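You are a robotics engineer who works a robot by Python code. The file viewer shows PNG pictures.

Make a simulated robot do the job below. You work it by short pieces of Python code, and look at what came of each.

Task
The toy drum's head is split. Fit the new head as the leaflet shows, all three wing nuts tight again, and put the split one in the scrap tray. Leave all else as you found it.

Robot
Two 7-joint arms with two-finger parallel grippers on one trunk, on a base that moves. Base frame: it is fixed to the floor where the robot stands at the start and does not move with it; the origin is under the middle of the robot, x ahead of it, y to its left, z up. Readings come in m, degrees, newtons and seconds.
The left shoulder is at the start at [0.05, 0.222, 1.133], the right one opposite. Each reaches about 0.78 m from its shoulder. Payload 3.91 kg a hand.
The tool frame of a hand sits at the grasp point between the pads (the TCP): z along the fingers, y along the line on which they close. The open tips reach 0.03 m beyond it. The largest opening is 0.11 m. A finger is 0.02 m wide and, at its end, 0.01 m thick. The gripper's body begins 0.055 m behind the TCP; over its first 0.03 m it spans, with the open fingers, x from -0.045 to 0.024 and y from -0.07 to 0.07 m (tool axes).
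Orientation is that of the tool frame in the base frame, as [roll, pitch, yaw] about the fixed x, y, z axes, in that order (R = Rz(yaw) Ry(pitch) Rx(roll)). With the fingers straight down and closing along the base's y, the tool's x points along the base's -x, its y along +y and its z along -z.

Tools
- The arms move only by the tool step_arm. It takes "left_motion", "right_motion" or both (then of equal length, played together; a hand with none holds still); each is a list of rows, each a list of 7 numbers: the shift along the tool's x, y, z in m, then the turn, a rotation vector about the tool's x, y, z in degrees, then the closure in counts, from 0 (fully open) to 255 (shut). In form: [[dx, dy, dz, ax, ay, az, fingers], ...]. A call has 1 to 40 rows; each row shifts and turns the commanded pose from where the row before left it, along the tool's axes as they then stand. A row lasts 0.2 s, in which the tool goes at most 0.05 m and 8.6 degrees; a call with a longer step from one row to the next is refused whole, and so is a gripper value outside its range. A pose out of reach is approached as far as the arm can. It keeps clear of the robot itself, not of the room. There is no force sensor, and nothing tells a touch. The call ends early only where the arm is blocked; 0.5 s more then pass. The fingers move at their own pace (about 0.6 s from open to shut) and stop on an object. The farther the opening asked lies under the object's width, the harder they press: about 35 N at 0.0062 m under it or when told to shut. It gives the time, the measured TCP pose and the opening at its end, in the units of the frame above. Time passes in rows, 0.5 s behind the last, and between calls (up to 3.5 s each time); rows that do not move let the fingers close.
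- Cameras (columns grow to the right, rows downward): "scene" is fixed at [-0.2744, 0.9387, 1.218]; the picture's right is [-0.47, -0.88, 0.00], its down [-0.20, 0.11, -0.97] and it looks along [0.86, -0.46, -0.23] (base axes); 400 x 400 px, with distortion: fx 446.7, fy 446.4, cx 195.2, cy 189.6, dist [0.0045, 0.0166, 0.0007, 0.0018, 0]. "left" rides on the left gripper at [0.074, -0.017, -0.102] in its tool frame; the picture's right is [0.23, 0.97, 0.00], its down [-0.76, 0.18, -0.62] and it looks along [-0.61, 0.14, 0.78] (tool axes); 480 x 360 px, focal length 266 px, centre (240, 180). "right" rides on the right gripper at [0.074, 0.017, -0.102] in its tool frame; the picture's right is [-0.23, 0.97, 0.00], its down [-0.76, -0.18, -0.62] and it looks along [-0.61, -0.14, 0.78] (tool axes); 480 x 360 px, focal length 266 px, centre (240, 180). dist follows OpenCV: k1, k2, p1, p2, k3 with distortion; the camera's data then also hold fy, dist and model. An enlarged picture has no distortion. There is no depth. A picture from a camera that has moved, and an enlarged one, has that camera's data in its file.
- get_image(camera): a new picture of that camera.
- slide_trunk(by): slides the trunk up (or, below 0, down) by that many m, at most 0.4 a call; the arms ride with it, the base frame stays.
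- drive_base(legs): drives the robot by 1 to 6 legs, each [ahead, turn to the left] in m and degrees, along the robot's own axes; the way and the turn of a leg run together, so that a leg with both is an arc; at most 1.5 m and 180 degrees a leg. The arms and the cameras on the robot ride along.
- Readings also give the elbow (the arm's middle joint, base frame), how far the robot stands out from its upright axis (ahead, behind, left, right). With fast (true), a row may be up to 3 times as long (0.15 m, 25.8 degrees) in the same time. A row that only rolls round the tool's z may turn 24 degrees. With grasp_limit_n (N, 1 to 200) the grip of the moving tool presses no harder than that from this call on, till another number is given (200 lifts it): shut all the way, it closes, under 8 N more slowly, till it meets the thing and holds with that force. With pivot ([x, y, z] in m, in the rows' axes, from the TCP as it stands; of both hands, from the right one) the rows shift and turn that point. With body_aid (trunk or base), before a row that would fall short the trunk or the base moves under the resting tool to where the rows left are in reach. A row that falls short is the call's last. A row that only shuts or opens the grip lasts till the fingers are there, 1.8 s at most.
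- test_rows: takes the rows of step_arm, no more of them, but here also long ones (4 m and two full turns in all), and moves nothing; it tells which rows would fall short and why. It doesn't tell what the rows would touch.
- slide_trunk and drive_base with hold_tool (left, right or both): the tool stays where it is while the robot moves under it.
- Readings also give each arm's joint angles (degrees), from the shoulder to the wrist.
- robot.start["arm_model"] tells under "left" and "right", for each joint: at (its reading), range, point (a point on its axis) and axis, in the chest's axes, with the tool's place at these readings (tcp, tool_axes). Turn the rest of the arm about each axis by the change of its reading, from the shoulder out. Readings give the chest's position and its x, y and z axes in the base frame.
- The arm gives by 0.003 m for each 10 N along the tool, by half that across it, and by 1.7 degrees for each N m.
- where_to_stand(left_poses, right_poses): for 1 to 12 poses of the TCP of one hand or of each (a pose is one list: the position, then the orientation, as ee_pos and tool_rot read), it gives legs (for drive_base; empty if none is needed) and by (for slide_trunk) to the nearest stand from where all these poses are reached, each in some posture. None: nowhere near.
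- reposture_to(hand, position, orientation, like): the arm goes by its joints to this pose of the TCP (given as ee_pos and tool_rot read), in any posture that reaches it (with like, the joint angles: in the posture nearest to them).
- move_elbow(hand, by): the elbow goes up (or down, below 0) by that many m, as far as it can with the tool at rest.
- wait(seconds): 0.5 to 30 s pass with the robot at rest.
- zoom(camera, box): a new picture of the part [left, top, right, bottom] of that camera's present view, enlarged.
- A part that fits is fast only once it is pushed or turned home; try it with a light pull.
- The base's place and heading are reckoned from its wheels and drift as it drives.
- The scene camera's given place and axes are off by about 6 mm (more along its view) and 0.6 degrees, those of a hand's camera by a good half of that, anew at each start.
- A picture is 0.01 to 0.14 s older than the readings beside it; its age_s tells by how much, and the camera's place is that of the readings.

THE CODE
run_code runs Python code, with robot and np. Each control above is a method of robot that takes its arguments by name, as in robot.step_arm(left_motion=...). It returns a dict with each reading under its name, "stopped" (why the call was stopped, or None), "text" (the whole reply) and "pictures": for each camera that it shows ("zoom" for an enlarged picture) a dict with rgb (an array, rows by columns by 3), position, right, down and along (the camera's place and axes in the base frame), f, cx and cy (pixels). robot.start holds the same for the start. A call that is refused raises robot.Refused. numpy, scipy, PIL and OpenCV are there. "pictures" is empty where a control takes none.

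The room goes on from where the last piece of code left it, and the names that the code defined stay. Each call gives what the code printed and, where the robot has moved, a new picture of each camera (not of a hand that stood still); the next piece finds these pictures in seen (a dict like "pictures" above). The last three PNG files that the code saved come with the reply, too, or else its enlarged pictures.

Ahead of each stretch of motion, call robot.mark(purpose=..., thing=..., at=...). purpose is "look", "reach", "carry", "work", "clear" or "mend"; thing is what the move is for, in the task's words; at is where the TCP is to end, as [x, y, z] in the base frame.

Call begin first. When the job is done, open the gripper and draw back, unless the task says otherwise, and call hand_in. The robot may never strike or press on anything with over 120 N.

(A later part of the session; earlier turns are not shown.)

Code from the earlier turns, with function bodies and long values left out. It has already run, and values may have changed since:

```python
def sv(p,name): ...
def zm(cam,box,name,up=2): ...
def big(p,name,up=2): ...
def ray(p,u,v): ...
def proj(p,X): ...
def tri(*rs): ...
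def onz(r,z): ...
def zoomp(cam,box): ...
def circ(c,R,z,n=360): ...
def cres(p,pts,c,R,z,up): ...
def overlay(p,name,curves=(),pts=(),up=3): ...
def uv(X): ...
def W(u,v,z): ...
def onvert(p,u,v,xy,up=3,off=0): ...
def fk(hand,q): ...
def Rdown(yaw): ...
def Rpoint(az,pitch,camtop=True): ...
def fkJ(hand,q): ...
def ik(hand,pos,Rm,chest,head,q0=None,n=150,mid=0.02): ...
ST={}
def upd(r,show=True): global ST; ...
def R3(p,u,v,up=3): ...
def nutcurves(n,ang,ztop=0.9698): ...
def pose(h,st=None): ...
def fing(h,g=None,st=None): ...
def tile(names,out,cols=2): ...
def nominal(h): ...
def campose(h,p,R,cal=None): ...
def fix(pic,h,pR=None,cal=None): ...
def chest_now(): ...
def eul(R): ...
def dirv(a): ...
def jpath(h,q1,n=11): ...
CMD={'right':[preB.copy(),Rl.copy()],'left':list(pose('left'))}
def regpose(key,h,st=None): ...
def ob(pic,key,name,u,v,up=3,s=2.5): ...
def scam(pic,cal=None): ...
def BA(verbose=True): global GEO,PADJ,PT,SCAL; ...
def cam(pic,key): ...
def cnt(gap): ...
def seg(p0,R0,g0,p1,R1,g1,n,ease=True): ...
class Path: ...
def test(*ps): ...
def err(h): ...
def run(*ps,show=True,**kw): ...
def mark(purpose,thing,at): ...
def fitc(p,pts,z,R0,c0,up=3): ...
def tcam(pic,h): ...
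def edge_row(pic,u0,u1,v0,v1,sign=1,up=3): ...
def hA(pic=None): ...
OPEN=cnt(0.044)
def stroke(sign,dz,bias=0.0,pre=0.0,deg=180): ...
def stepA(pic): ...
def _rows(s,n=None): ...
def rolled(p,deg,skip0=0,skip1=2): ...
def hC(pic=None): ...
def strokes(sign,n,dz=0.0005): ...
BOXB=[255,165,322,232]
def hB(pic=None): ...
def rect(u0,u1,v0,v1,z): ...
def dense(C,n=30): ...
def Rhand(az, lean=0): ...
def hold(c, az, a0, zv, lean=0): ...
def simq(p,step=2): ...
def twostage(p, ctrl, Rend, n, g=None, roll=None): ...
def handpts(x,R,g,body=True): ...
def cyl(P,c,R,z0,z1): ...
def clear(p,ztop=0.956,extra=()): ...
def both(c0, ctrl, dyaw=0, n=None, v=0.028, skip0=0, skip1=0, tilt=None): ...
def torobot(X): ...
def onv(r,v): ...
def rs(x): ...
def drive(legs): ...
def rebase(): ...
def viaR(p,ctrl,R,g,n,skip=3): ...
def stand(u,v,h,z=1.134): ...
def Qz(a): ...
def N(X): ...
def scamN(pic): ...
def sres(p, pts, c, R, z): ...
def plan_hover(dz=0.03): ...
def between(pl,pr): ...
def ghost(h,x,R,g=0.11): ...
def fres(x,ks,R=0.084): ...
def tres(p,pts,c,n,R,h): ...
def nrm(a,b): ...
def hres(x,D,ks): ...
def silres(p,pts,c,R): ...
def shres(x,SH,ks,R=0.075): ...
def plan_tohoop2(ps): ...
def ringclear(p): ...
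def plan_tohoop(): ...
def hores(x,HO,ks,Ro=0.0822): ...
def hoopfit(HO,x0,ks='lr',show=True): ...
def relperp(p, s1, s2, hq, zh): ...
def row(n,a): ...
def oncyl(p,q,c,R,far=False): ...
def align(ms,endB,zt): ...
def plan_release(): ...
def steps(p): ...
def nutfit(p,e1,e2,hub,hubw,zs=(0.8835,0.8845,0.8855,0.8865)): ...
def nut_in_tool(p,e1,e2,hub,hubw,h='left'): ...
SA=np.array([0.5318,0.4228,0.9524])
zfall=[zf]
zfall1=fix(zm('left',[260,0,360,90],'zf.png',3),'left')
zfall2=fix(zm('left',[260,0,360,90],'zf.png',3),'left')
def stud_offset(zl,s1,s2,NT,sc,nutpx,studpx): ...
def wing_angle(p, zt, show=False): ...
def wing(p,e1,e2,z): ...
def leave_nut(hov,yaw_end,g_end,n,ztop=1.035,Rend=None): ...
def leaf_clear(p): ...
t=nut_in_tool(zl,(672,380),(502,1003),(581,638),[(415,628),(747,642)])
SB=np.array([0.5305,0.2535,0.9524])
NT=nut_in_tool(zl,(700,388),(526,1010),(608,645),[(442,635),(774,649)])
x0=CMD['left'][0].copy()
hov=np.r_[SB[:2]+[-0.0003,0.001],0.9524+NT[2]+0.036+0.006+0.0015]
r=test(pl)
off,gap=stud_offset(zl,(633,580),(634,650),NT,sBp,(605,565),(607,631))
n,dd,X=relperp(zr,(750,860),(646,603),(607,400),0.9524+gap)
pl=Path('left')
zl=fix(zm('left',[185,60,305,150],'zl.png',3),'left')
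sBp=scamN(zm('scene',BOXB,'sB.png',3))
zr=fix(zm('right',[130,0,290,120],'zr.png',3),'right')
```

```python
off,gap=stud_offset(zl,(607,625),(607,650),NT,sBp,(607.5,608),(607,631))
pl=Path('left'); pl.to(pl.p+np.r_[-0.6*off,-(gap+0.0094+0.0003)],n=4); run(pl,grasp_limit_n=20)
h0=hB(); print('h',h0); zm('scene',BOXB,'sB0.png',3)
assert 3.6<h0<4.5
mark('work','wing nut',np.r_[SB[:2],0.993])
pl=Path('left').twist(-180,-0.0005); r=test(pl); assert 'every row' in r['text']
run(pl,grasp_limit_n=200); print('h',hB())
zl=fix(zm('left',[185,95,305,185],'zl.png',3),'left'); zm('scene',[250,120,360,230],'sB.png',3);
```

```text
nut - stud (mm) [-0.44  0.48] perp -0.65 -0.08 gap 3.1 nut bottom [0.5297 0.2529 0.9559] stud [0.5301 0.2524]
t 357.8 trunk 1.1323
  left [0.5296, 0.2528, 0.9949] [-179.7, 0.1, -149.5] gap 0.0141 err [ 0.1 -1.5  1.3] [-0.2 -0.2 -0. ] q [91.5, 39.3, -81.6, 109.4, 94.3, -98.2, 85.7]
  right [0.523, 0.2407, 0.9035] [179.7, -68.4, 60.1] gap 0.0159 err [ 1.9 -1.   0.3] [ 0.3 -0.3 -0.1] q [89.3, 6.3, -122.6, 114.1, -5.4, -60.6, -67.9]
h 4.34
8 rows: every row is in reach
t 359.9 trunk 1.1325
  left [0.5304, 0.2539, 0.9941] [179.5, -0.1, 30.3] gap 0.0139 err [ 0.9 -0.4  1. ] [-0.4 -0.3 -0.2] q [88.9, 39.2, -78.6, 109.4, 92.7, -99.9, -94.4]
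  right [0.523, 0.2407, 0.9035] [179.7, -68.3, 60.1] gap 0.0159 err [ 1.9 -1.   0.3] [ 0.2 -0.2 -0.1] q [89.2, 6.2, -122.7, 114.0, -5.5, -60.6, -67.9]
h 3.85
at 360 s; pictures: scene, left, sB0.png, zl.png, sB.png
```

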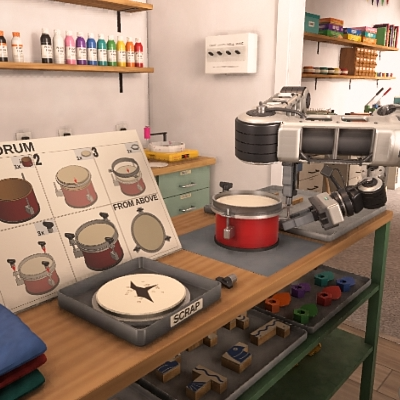

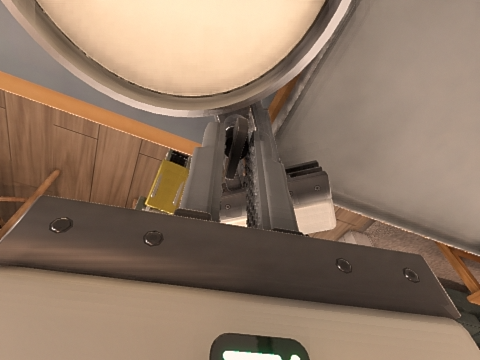

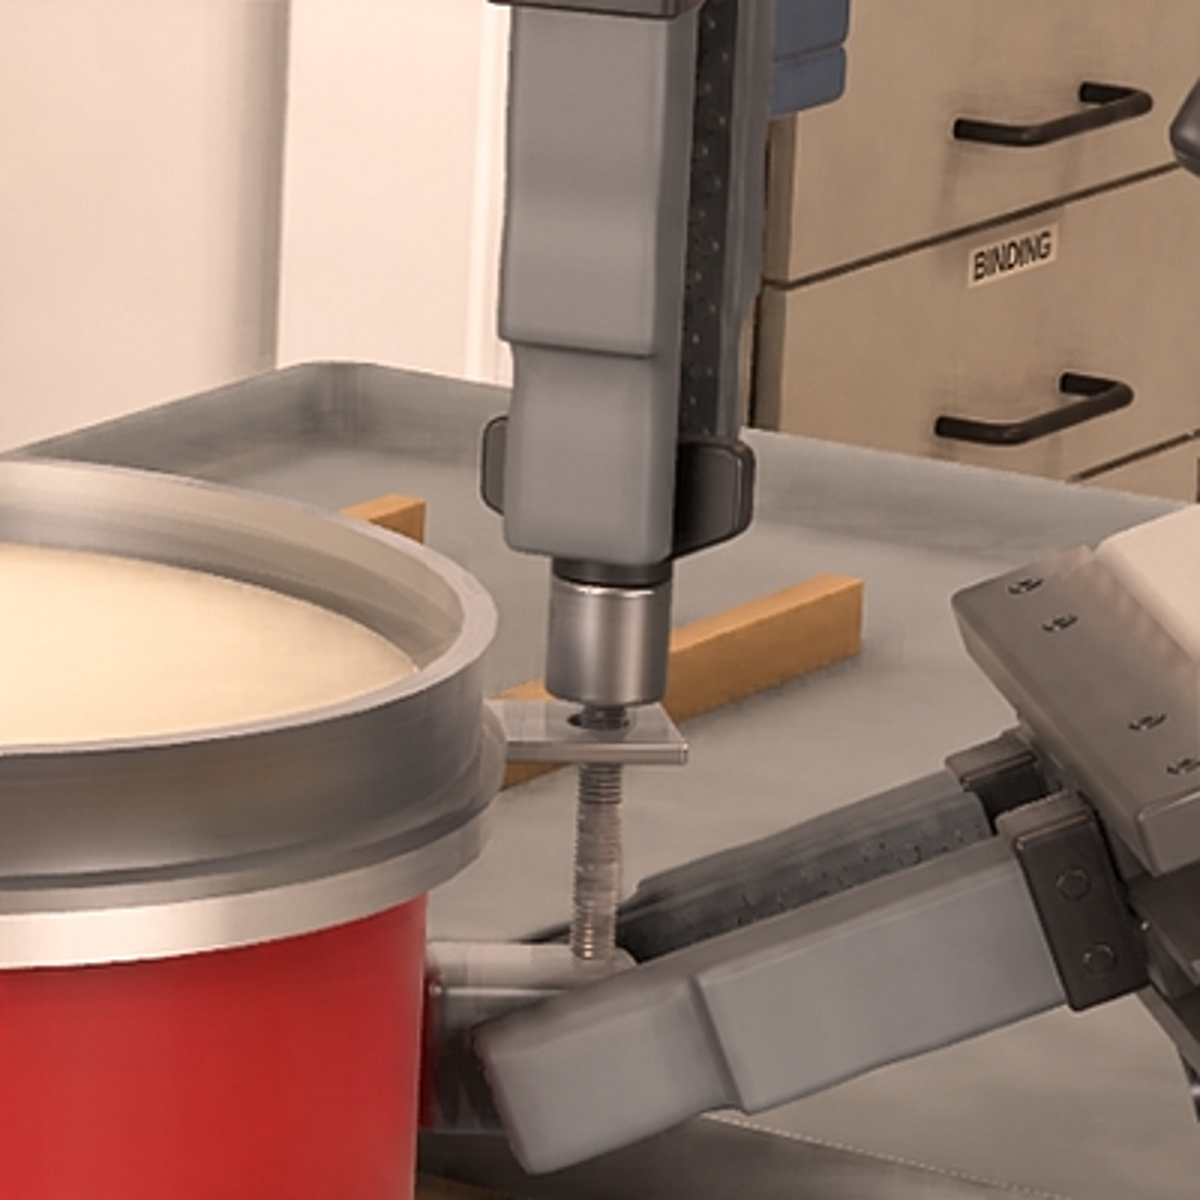

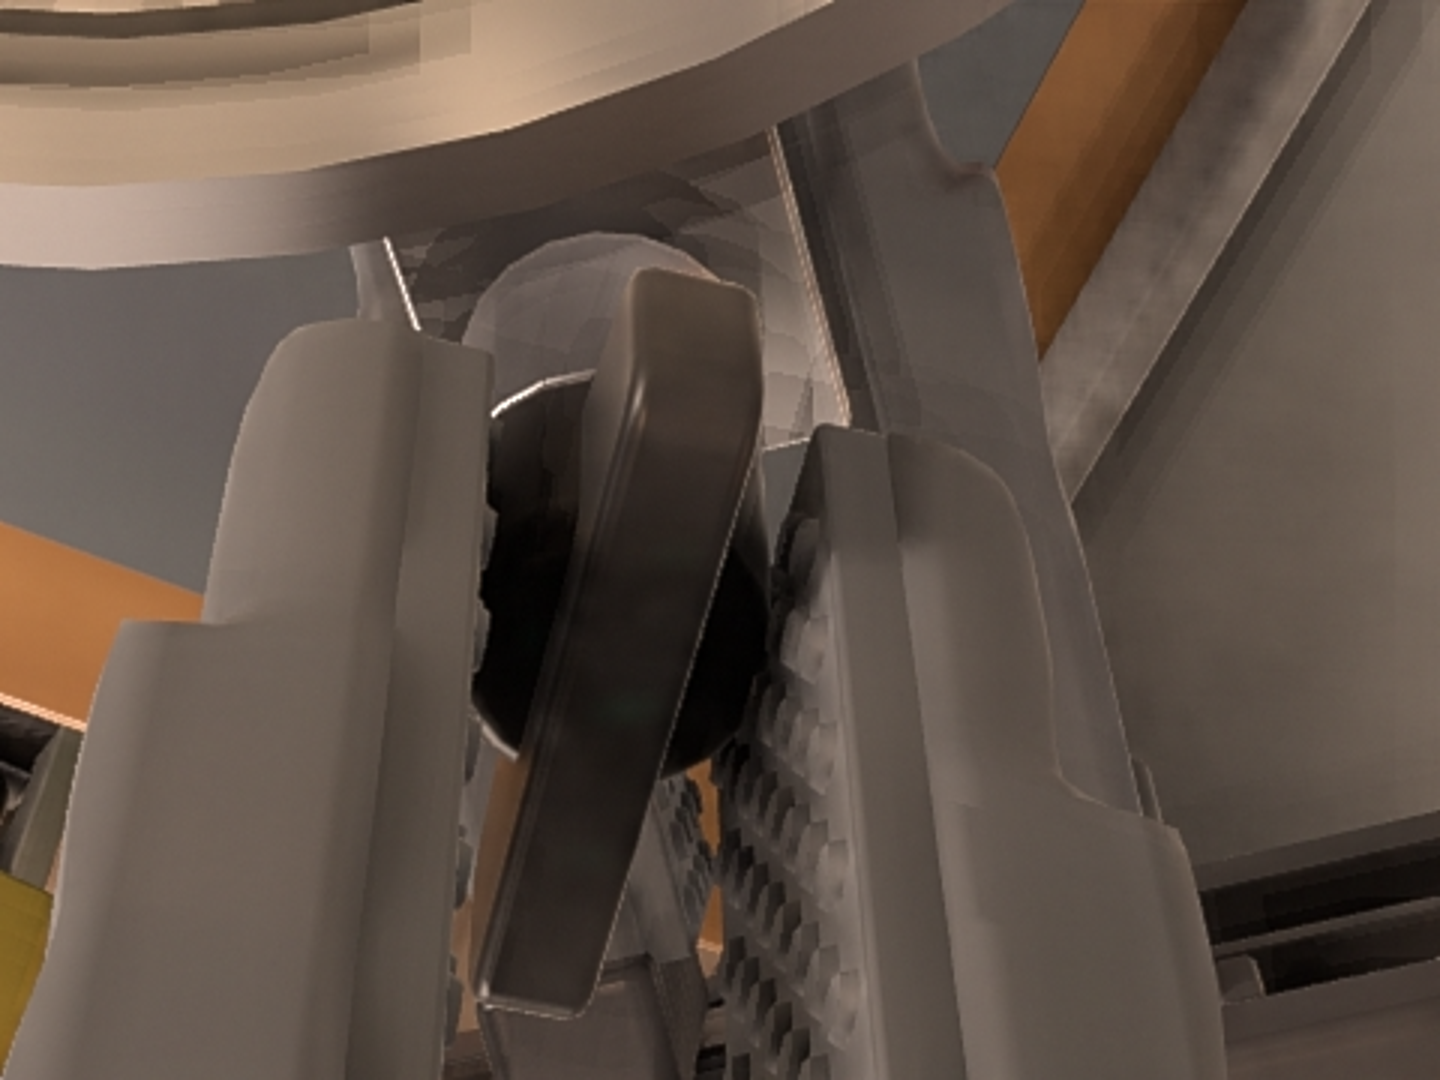

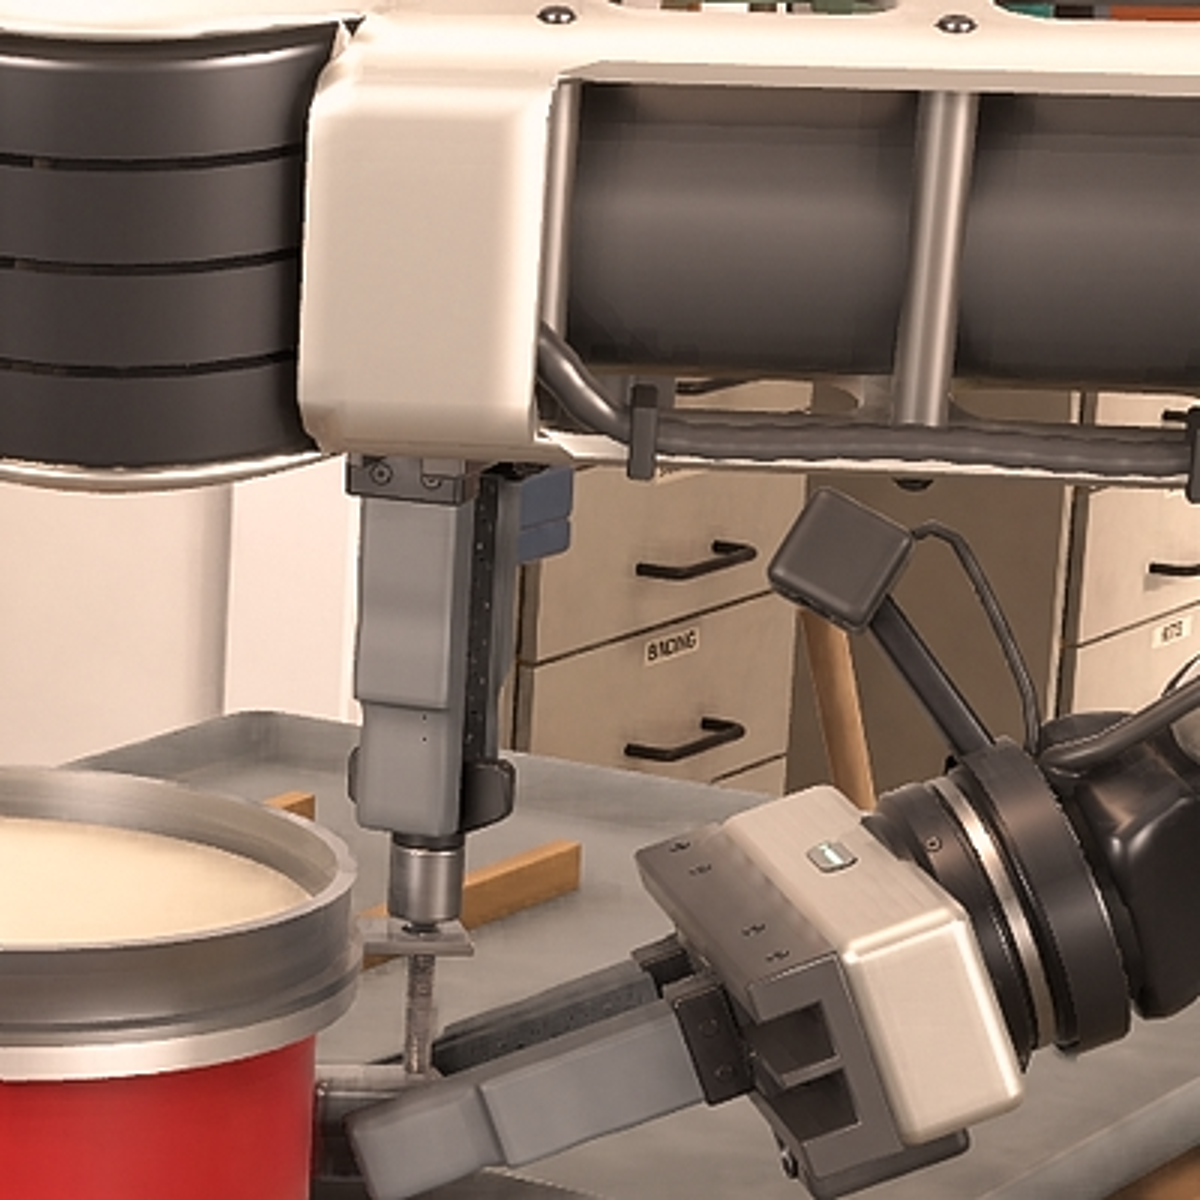

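```python
p=Path('left'); p.grip(OPEN).to(p.p+[0,0,0.0032],n=1).twist(180).grip(255).twist(-180,-0.0005).grip(255)
r=run(p,show=False); print(ST['left_finger_gap'],err('left'),hB(),ST['t'],r['stopped'])
for i in range(5):
    h0=hB(); strokes(-1,1); h1=hB(); print(h1,err('right'))
    if not (0.3<h0-h1<0.7) or not (0.013<ST['left_finger_gap']<0.016): break
zl=fix(zm('left',[185,95,305,185],'zl.png',3),'left'); sBp=scamN(zm('scene',BOXB,'sB.png',3))
```

```text
0.0138 (array([ 0.4, -0.7,  1.2]), array([-0.1, -0.2, -0.4])) 3.4 365.0 None
gap 0.0136 err [ 0.4 -0.9 -0.6] [-0.2 -0.2 -0.4] q7 -94.6 t 370.0
2.82 (array([ 2. , -1. ,  0.3]), array([ 0.1, -0.2, -0.2]))
gap 0.0138 err [ 0.3 -1.  -0.6] [-0.1 -0.5 -0.2] q7 -94.2 t 374.8
2.35 (array([ 1.9, -1.1,  0.3]), array([ 0.1, -0.2, -0.2]))
gap 0.0138 err [-0.1 -0.8 -1.2] [-0.3 -0.2 -0.4] q7 -94.6 t 379.7
1.87 (array([ 1.9, -1.1,  0.3]), array([ 0.2, -0.2, -0.2]))
gap 0.0138 err [ 0.  -0.6 -0.9] [-0.2 -0.4 -0.2] q7 -94.3 t 384.6
1.43 (array([ 1.9, -1.1,  0.3]), array([ 0.1, -0.2, -0.2]))
gap 0.0139 err [-1.2 -1.8  0.3] [-0.2 -0.4 -0.5] q7 -94.6 t 389.5
0.89 (array([ 1.9, -1.1,  0.3]), array([ 0.1, -0.2, -0.2]))
at 389 s; pictures: scene, zl.png, sB.png
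```

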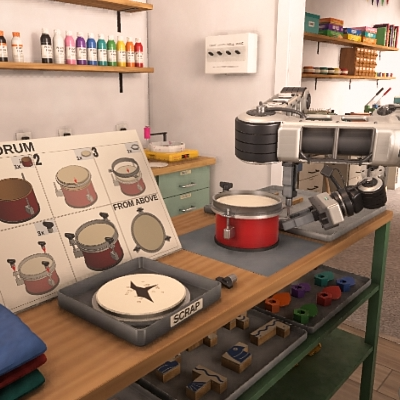

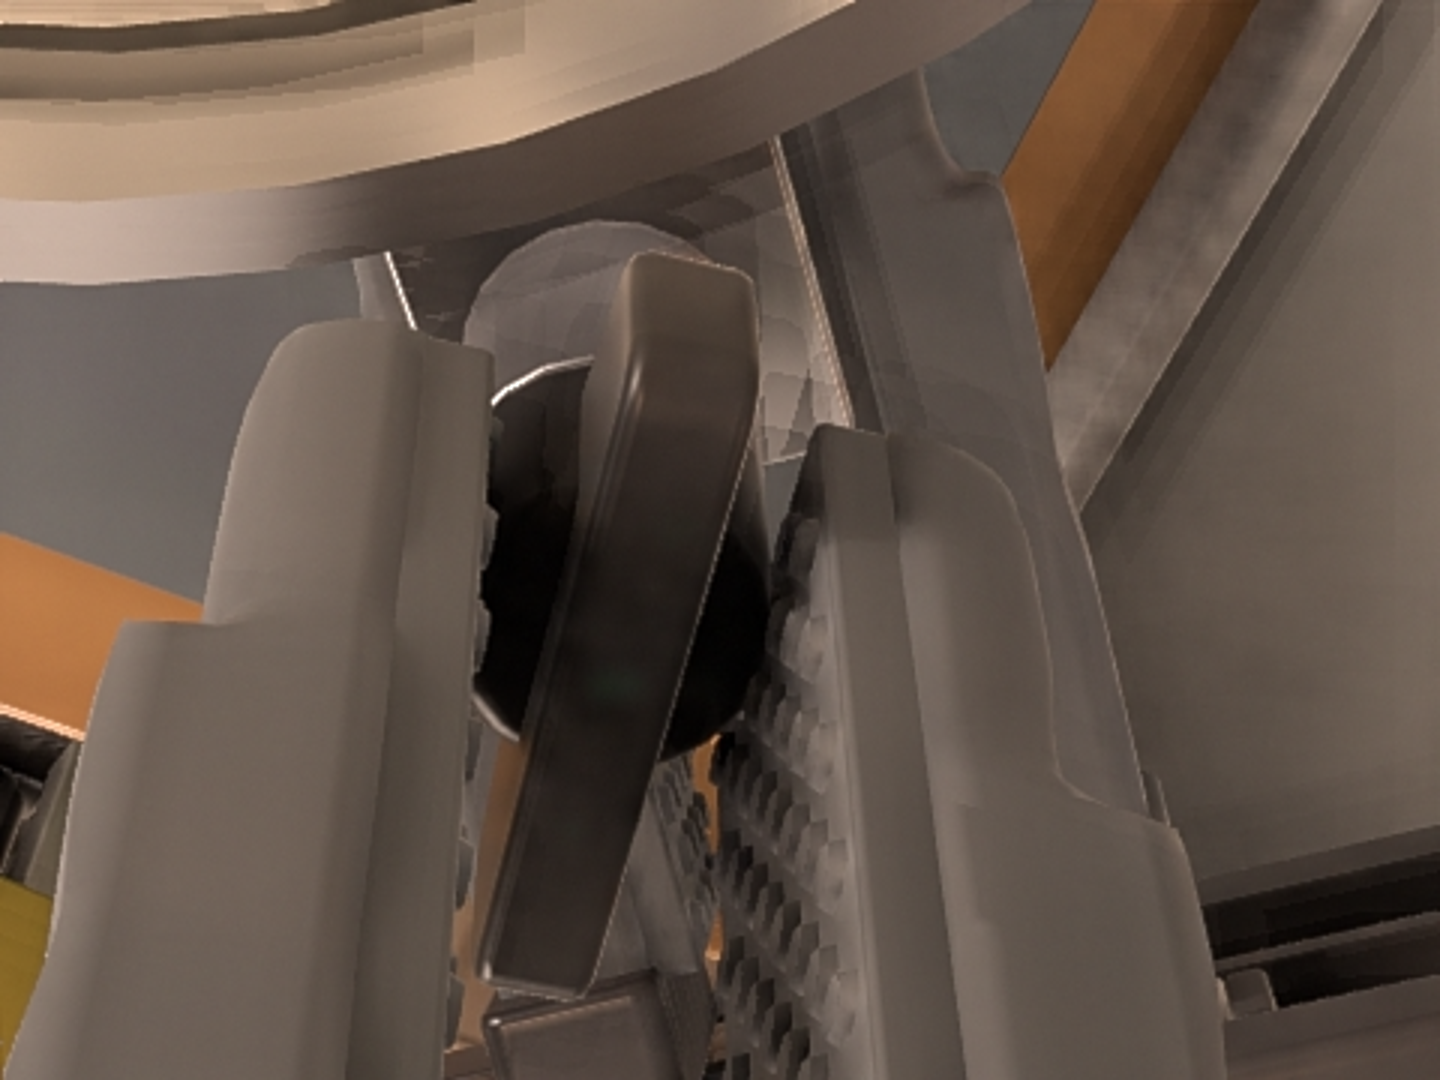

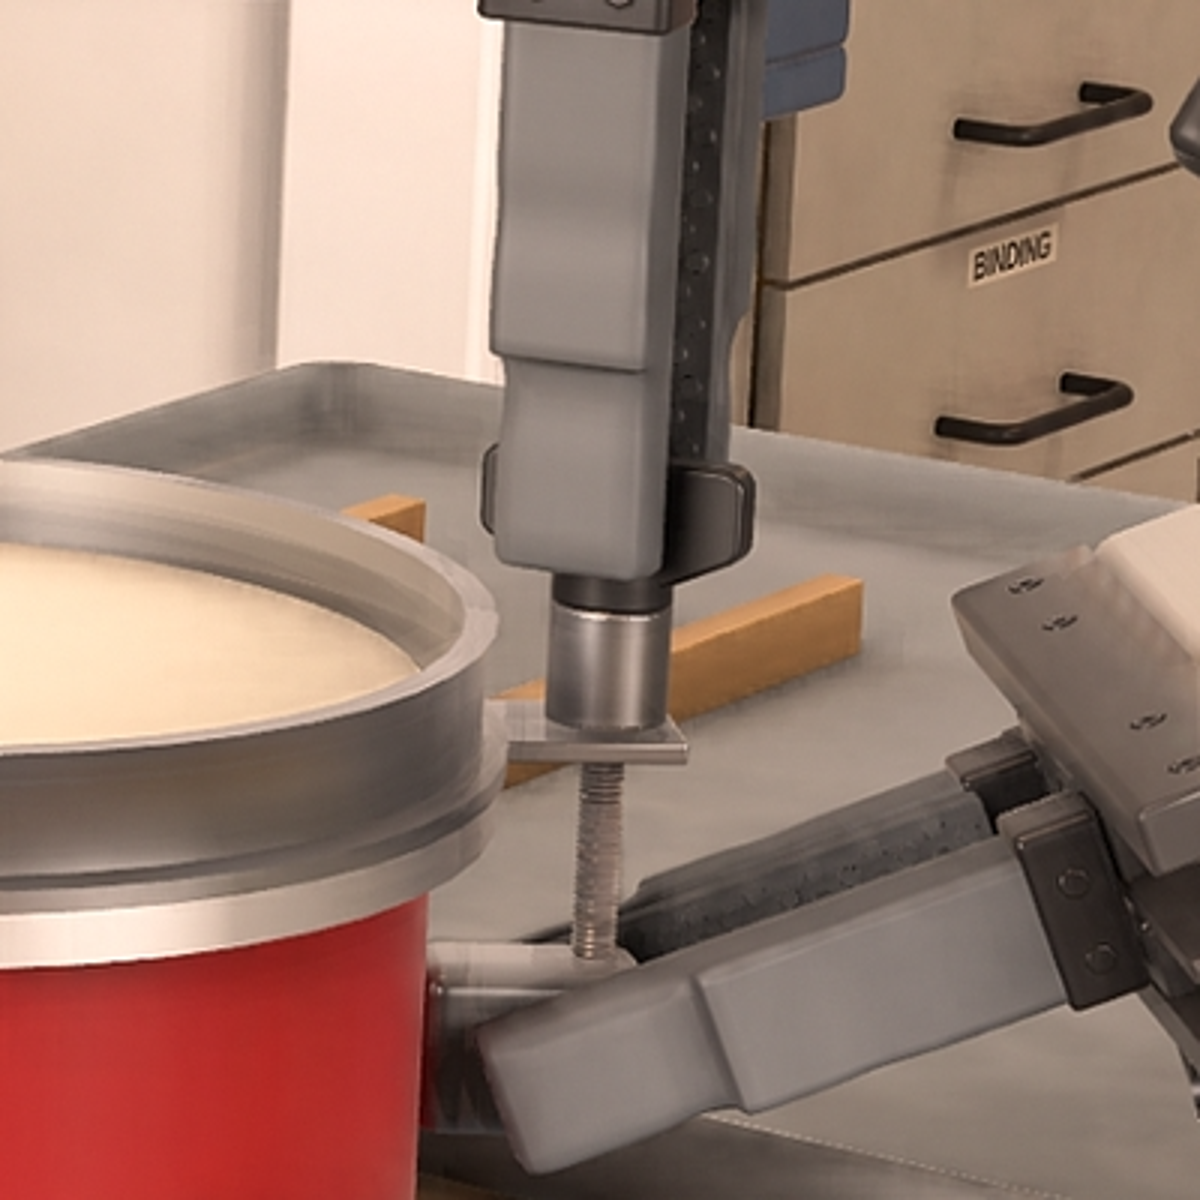

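```python
p=Path('left').grip(OPEN).twist(180).grip(255).twist(-157.5,-0.00045).twist(-22.5,-0.00005,step=7.5).twist(-24,0,step=6).grip(255)
run(p); print(hB())
zl=fix(zm('left',[185,95,305,185],'zl.png',3),'left'); sBp=scamN(zm('scene',BOXB,'sB.png',3))
```

```text
t 395.5 trunk 1.1351
  left [0.5284, 0.2531, 0.9922] [179.9, 0.1, 6.6] gap 0.014 err [-1.1 -1.2 -0.6] [-0.1  0.1  0.1] q [87.6, 38.9, -78.0, 109.4, 91.9, -100.5, -117.9]
  right [0.5229, 0.2406, 0.9035] [179.7, -68.2, 60.0] gap 0.0159 err [ 1.8 -1.1  0.3] [ 0.1 -0.2 -0.2] q [88.9, 6.2, -122.9, 113.8, -5.9, -60.6, -67.7]
0.37
at 395 s; pictures: scene, left, zl.png, sB.png
```

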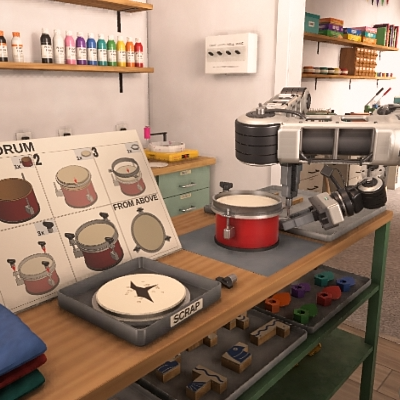

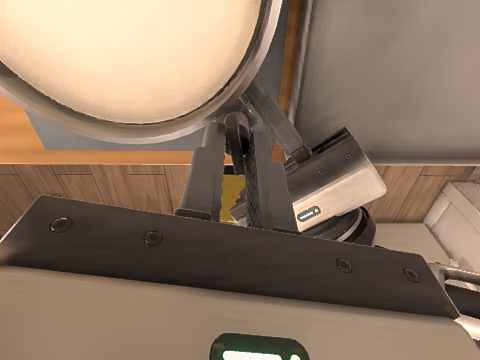

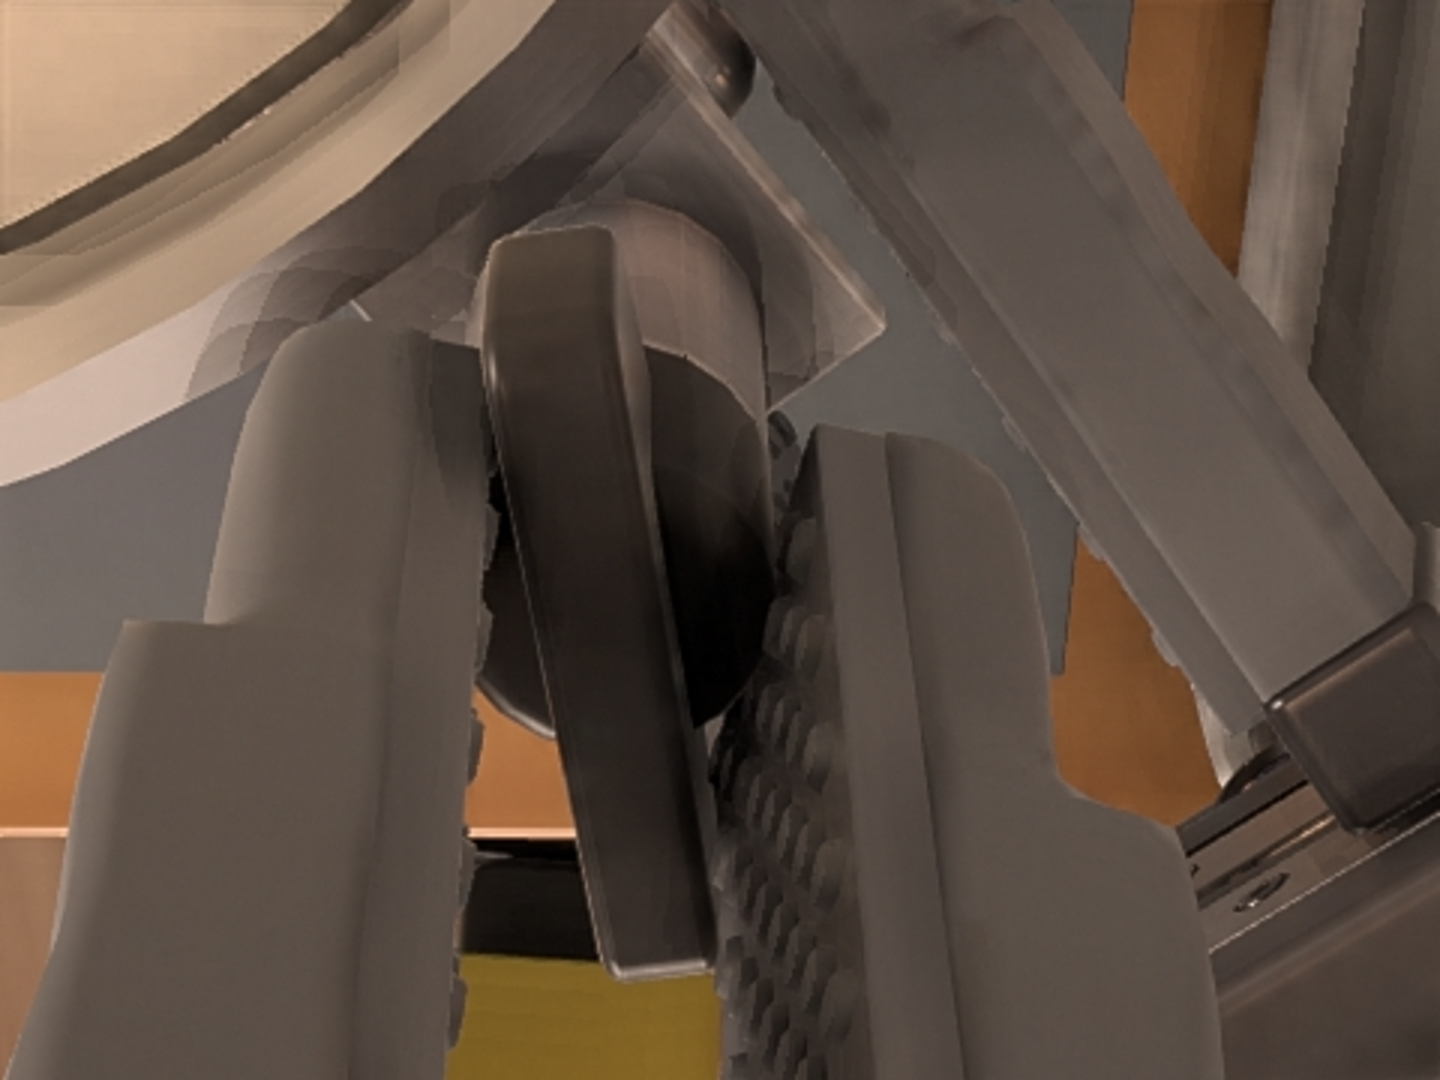

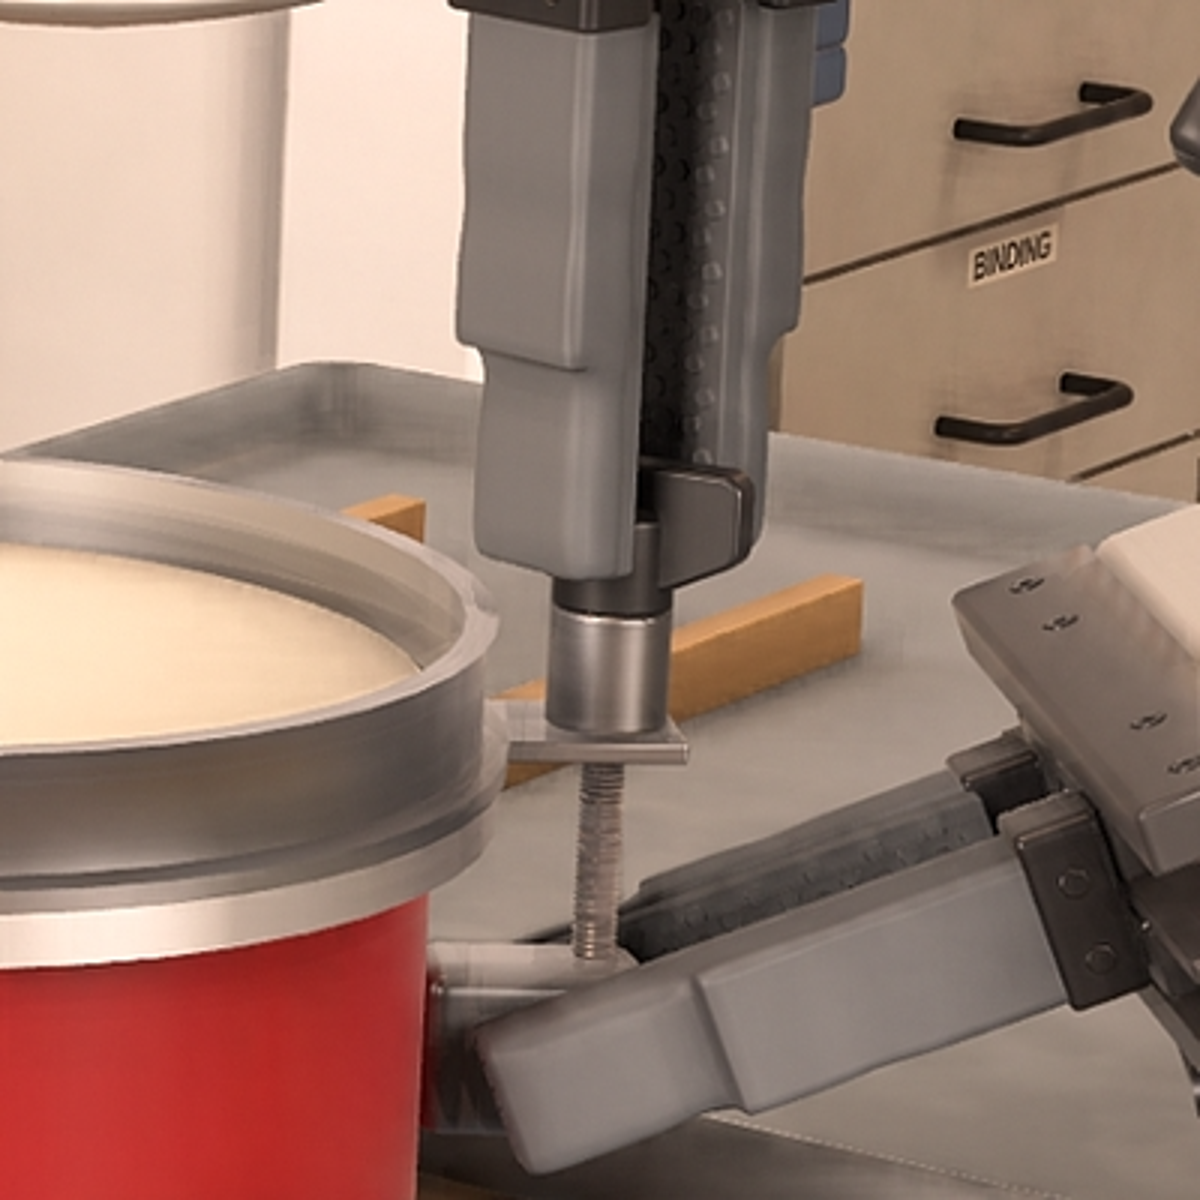

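```python
wing(zl,(553,325),(660,970),0.975)
p=Path('left').twist(-10.5,0,step=3.5).grip(255); run(p); print(hB())
zl=fix(zm('left',[185,95,305,185],'zl.png',3),'left'); sBp=scamN(zm('scene',BOXB,'sB.png',3))
```

```text
wing world 27.6 hand 6.6 lag 21.0 len 0.0341
t 396.4 trunk 1.1352
  left [0.5283, 0.2539, 0.9931] [-180.0, 0.0, -1.9] gap 0.0159 err [-1.2 -0.4  0.3] [ 0.  -0.   2.1] q [87.4, 38.9, -77.7, 109.6, 91.7, -100.7, -126.4]
  right [0.5215, 0.2416, 0.9015] [179.3, -68.4, 59.6] gap 0.016 err [ 0.4 -0.1 -1.7] [ 0.2 -0.4 -0.9] q [88.6, 5.6, -122.7, 113.7, -5.4, -61.9, -67.9]
0.12
at 396 s; pictures: scene, left, zl.png, sB.png
```

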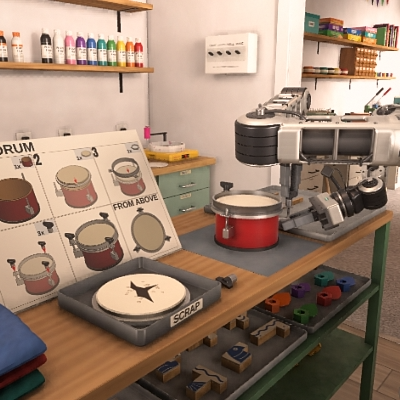

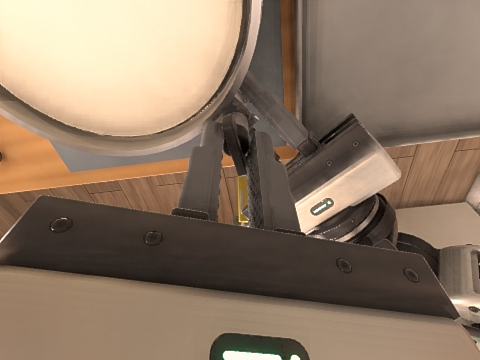

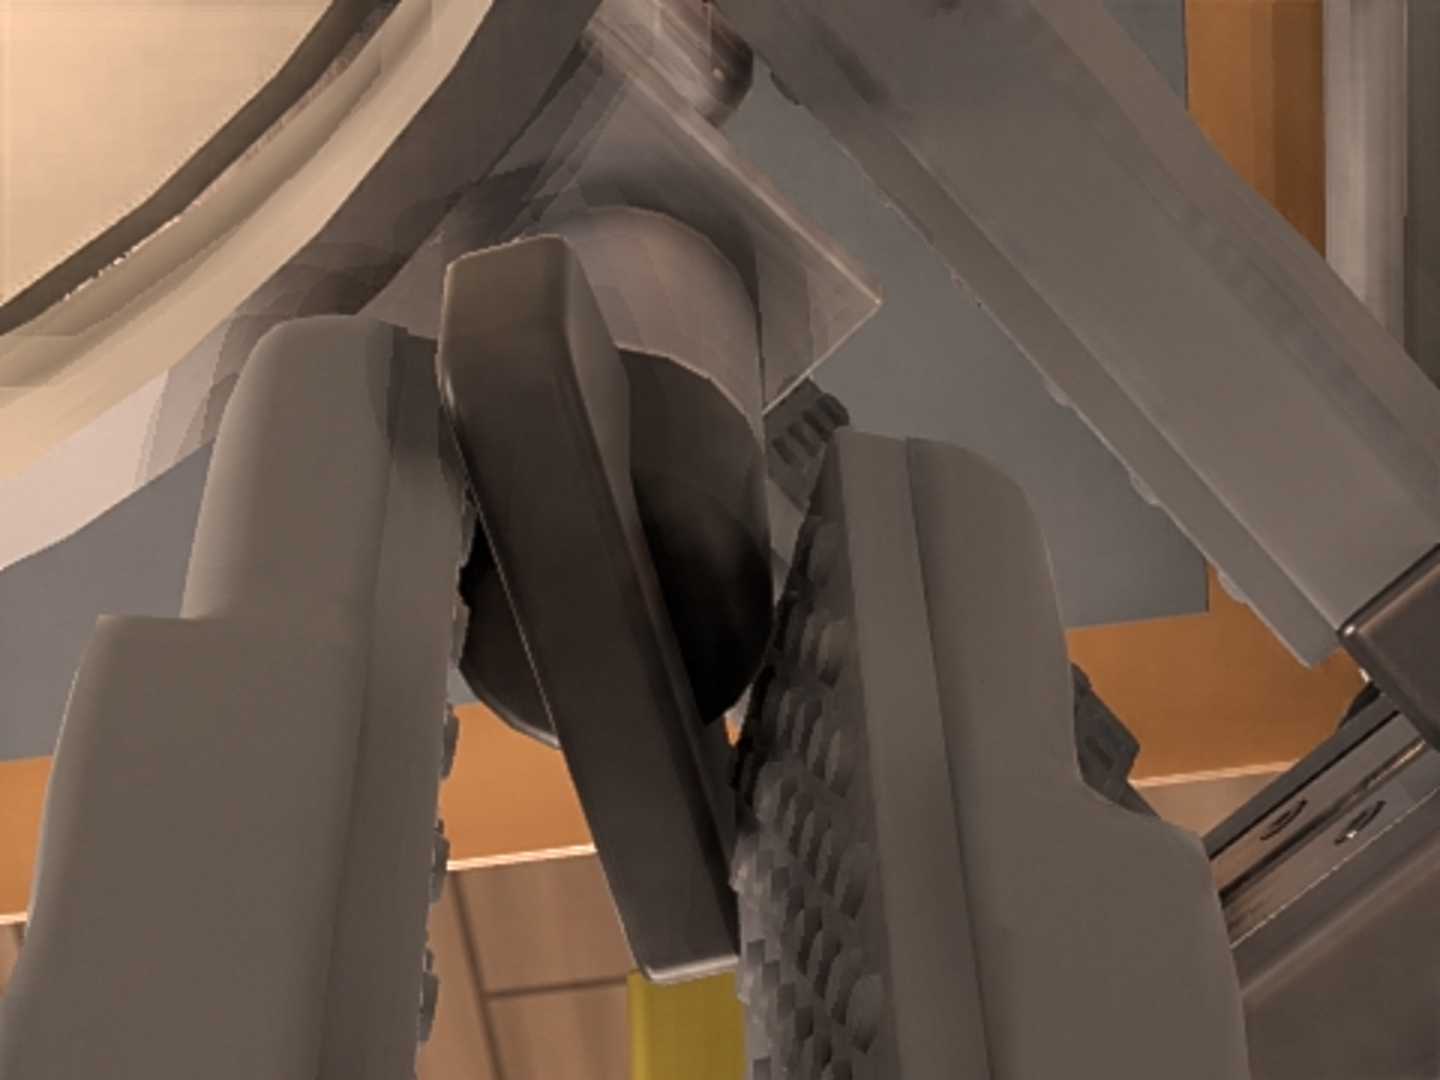

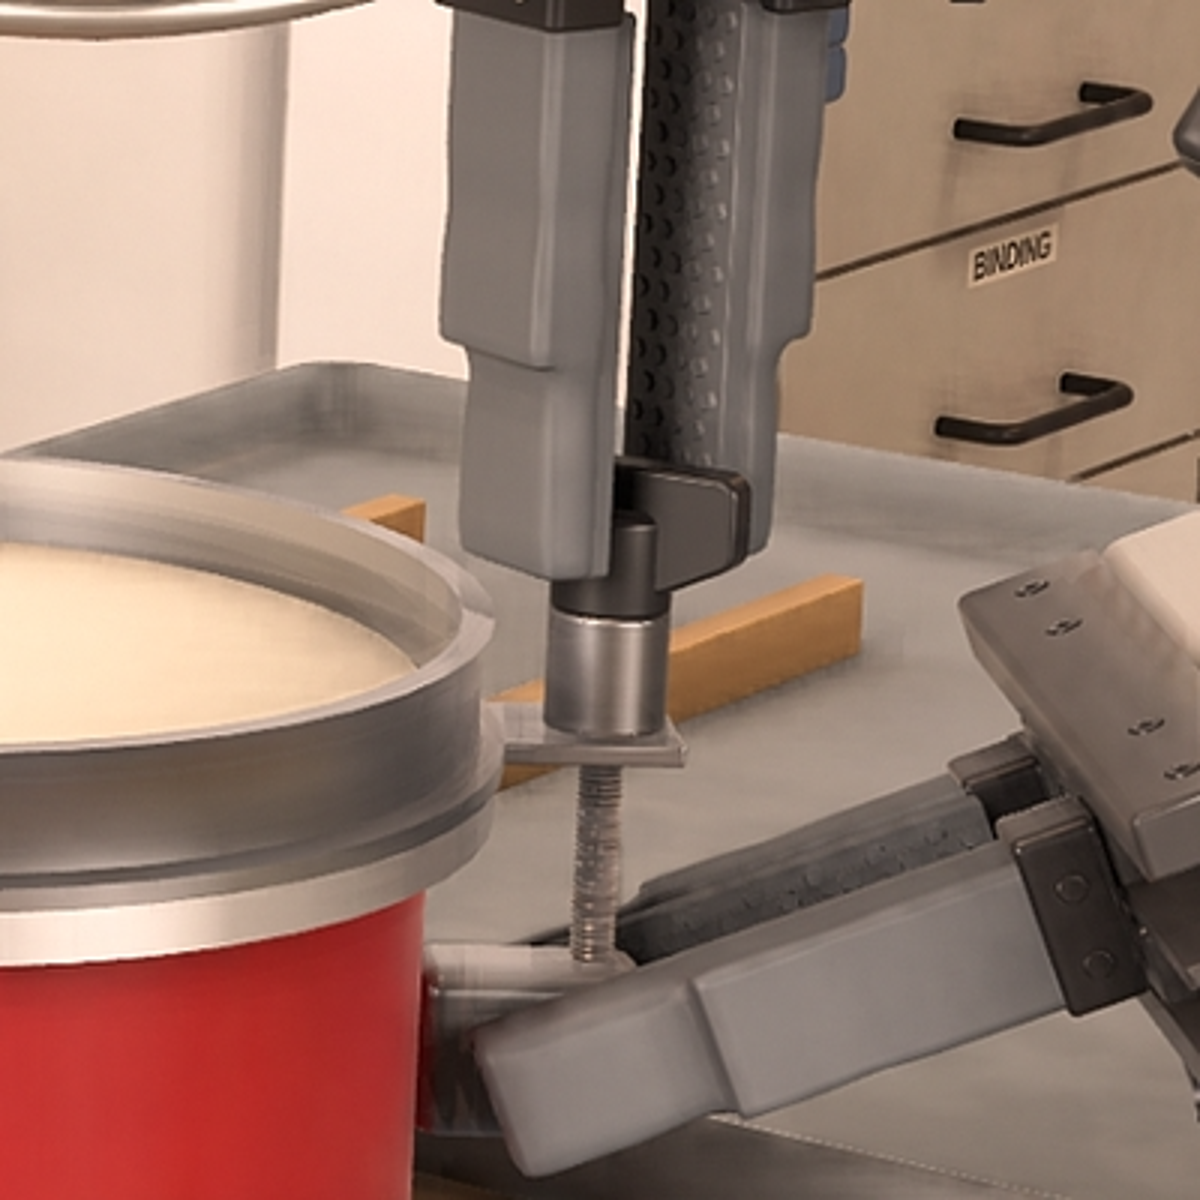

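```python
sc=robot.get_image(camera='scene')['pictures']['scene']; big(sc,'a.png',3)
scn=scamN(sc); c=proj(scn,[0.393,0.505,0.858])[0]; print(c)
BOXN=[int(c[0])-33,int(c[1])-33,int(c[0])+34,int(c[1])+34]; print(BOXN)
zn=zm('scene',BOXN,'b.png',3)
print(zfall[0].keys())
for i,z in enumerate([zfall[0],zfall1,zfall2]):
    print(np.round(z['position'],4),np.round(z['along'],3),z['f'],z['rgb'].shape)
big(zfall2,'c.png',3)
```

```text
[227.9139 279.498 ]
[194, 246, 261, 313]
dict_keys(['position', 'right', 'down', 'along', 'f', 'cx', 'cy', 'age_s', 'rgb', 'tool', 'hand'])
[0.3962 0.4598 1.0267] [ 0.448  0.418 -0.79 ] 707.9 (360, 480, 3)
[0.3962 0.4598 1.0267] [ 0.448  0.418 -0.79 ] 1061.8 (360, 480, 3)
[0.3976 0.4595 1.0045] [ 0.448  0.418 -0.79 ] 1061.8 (360, 480, 3)
at 396 s; pictures: a.png, b.png, c.png
```

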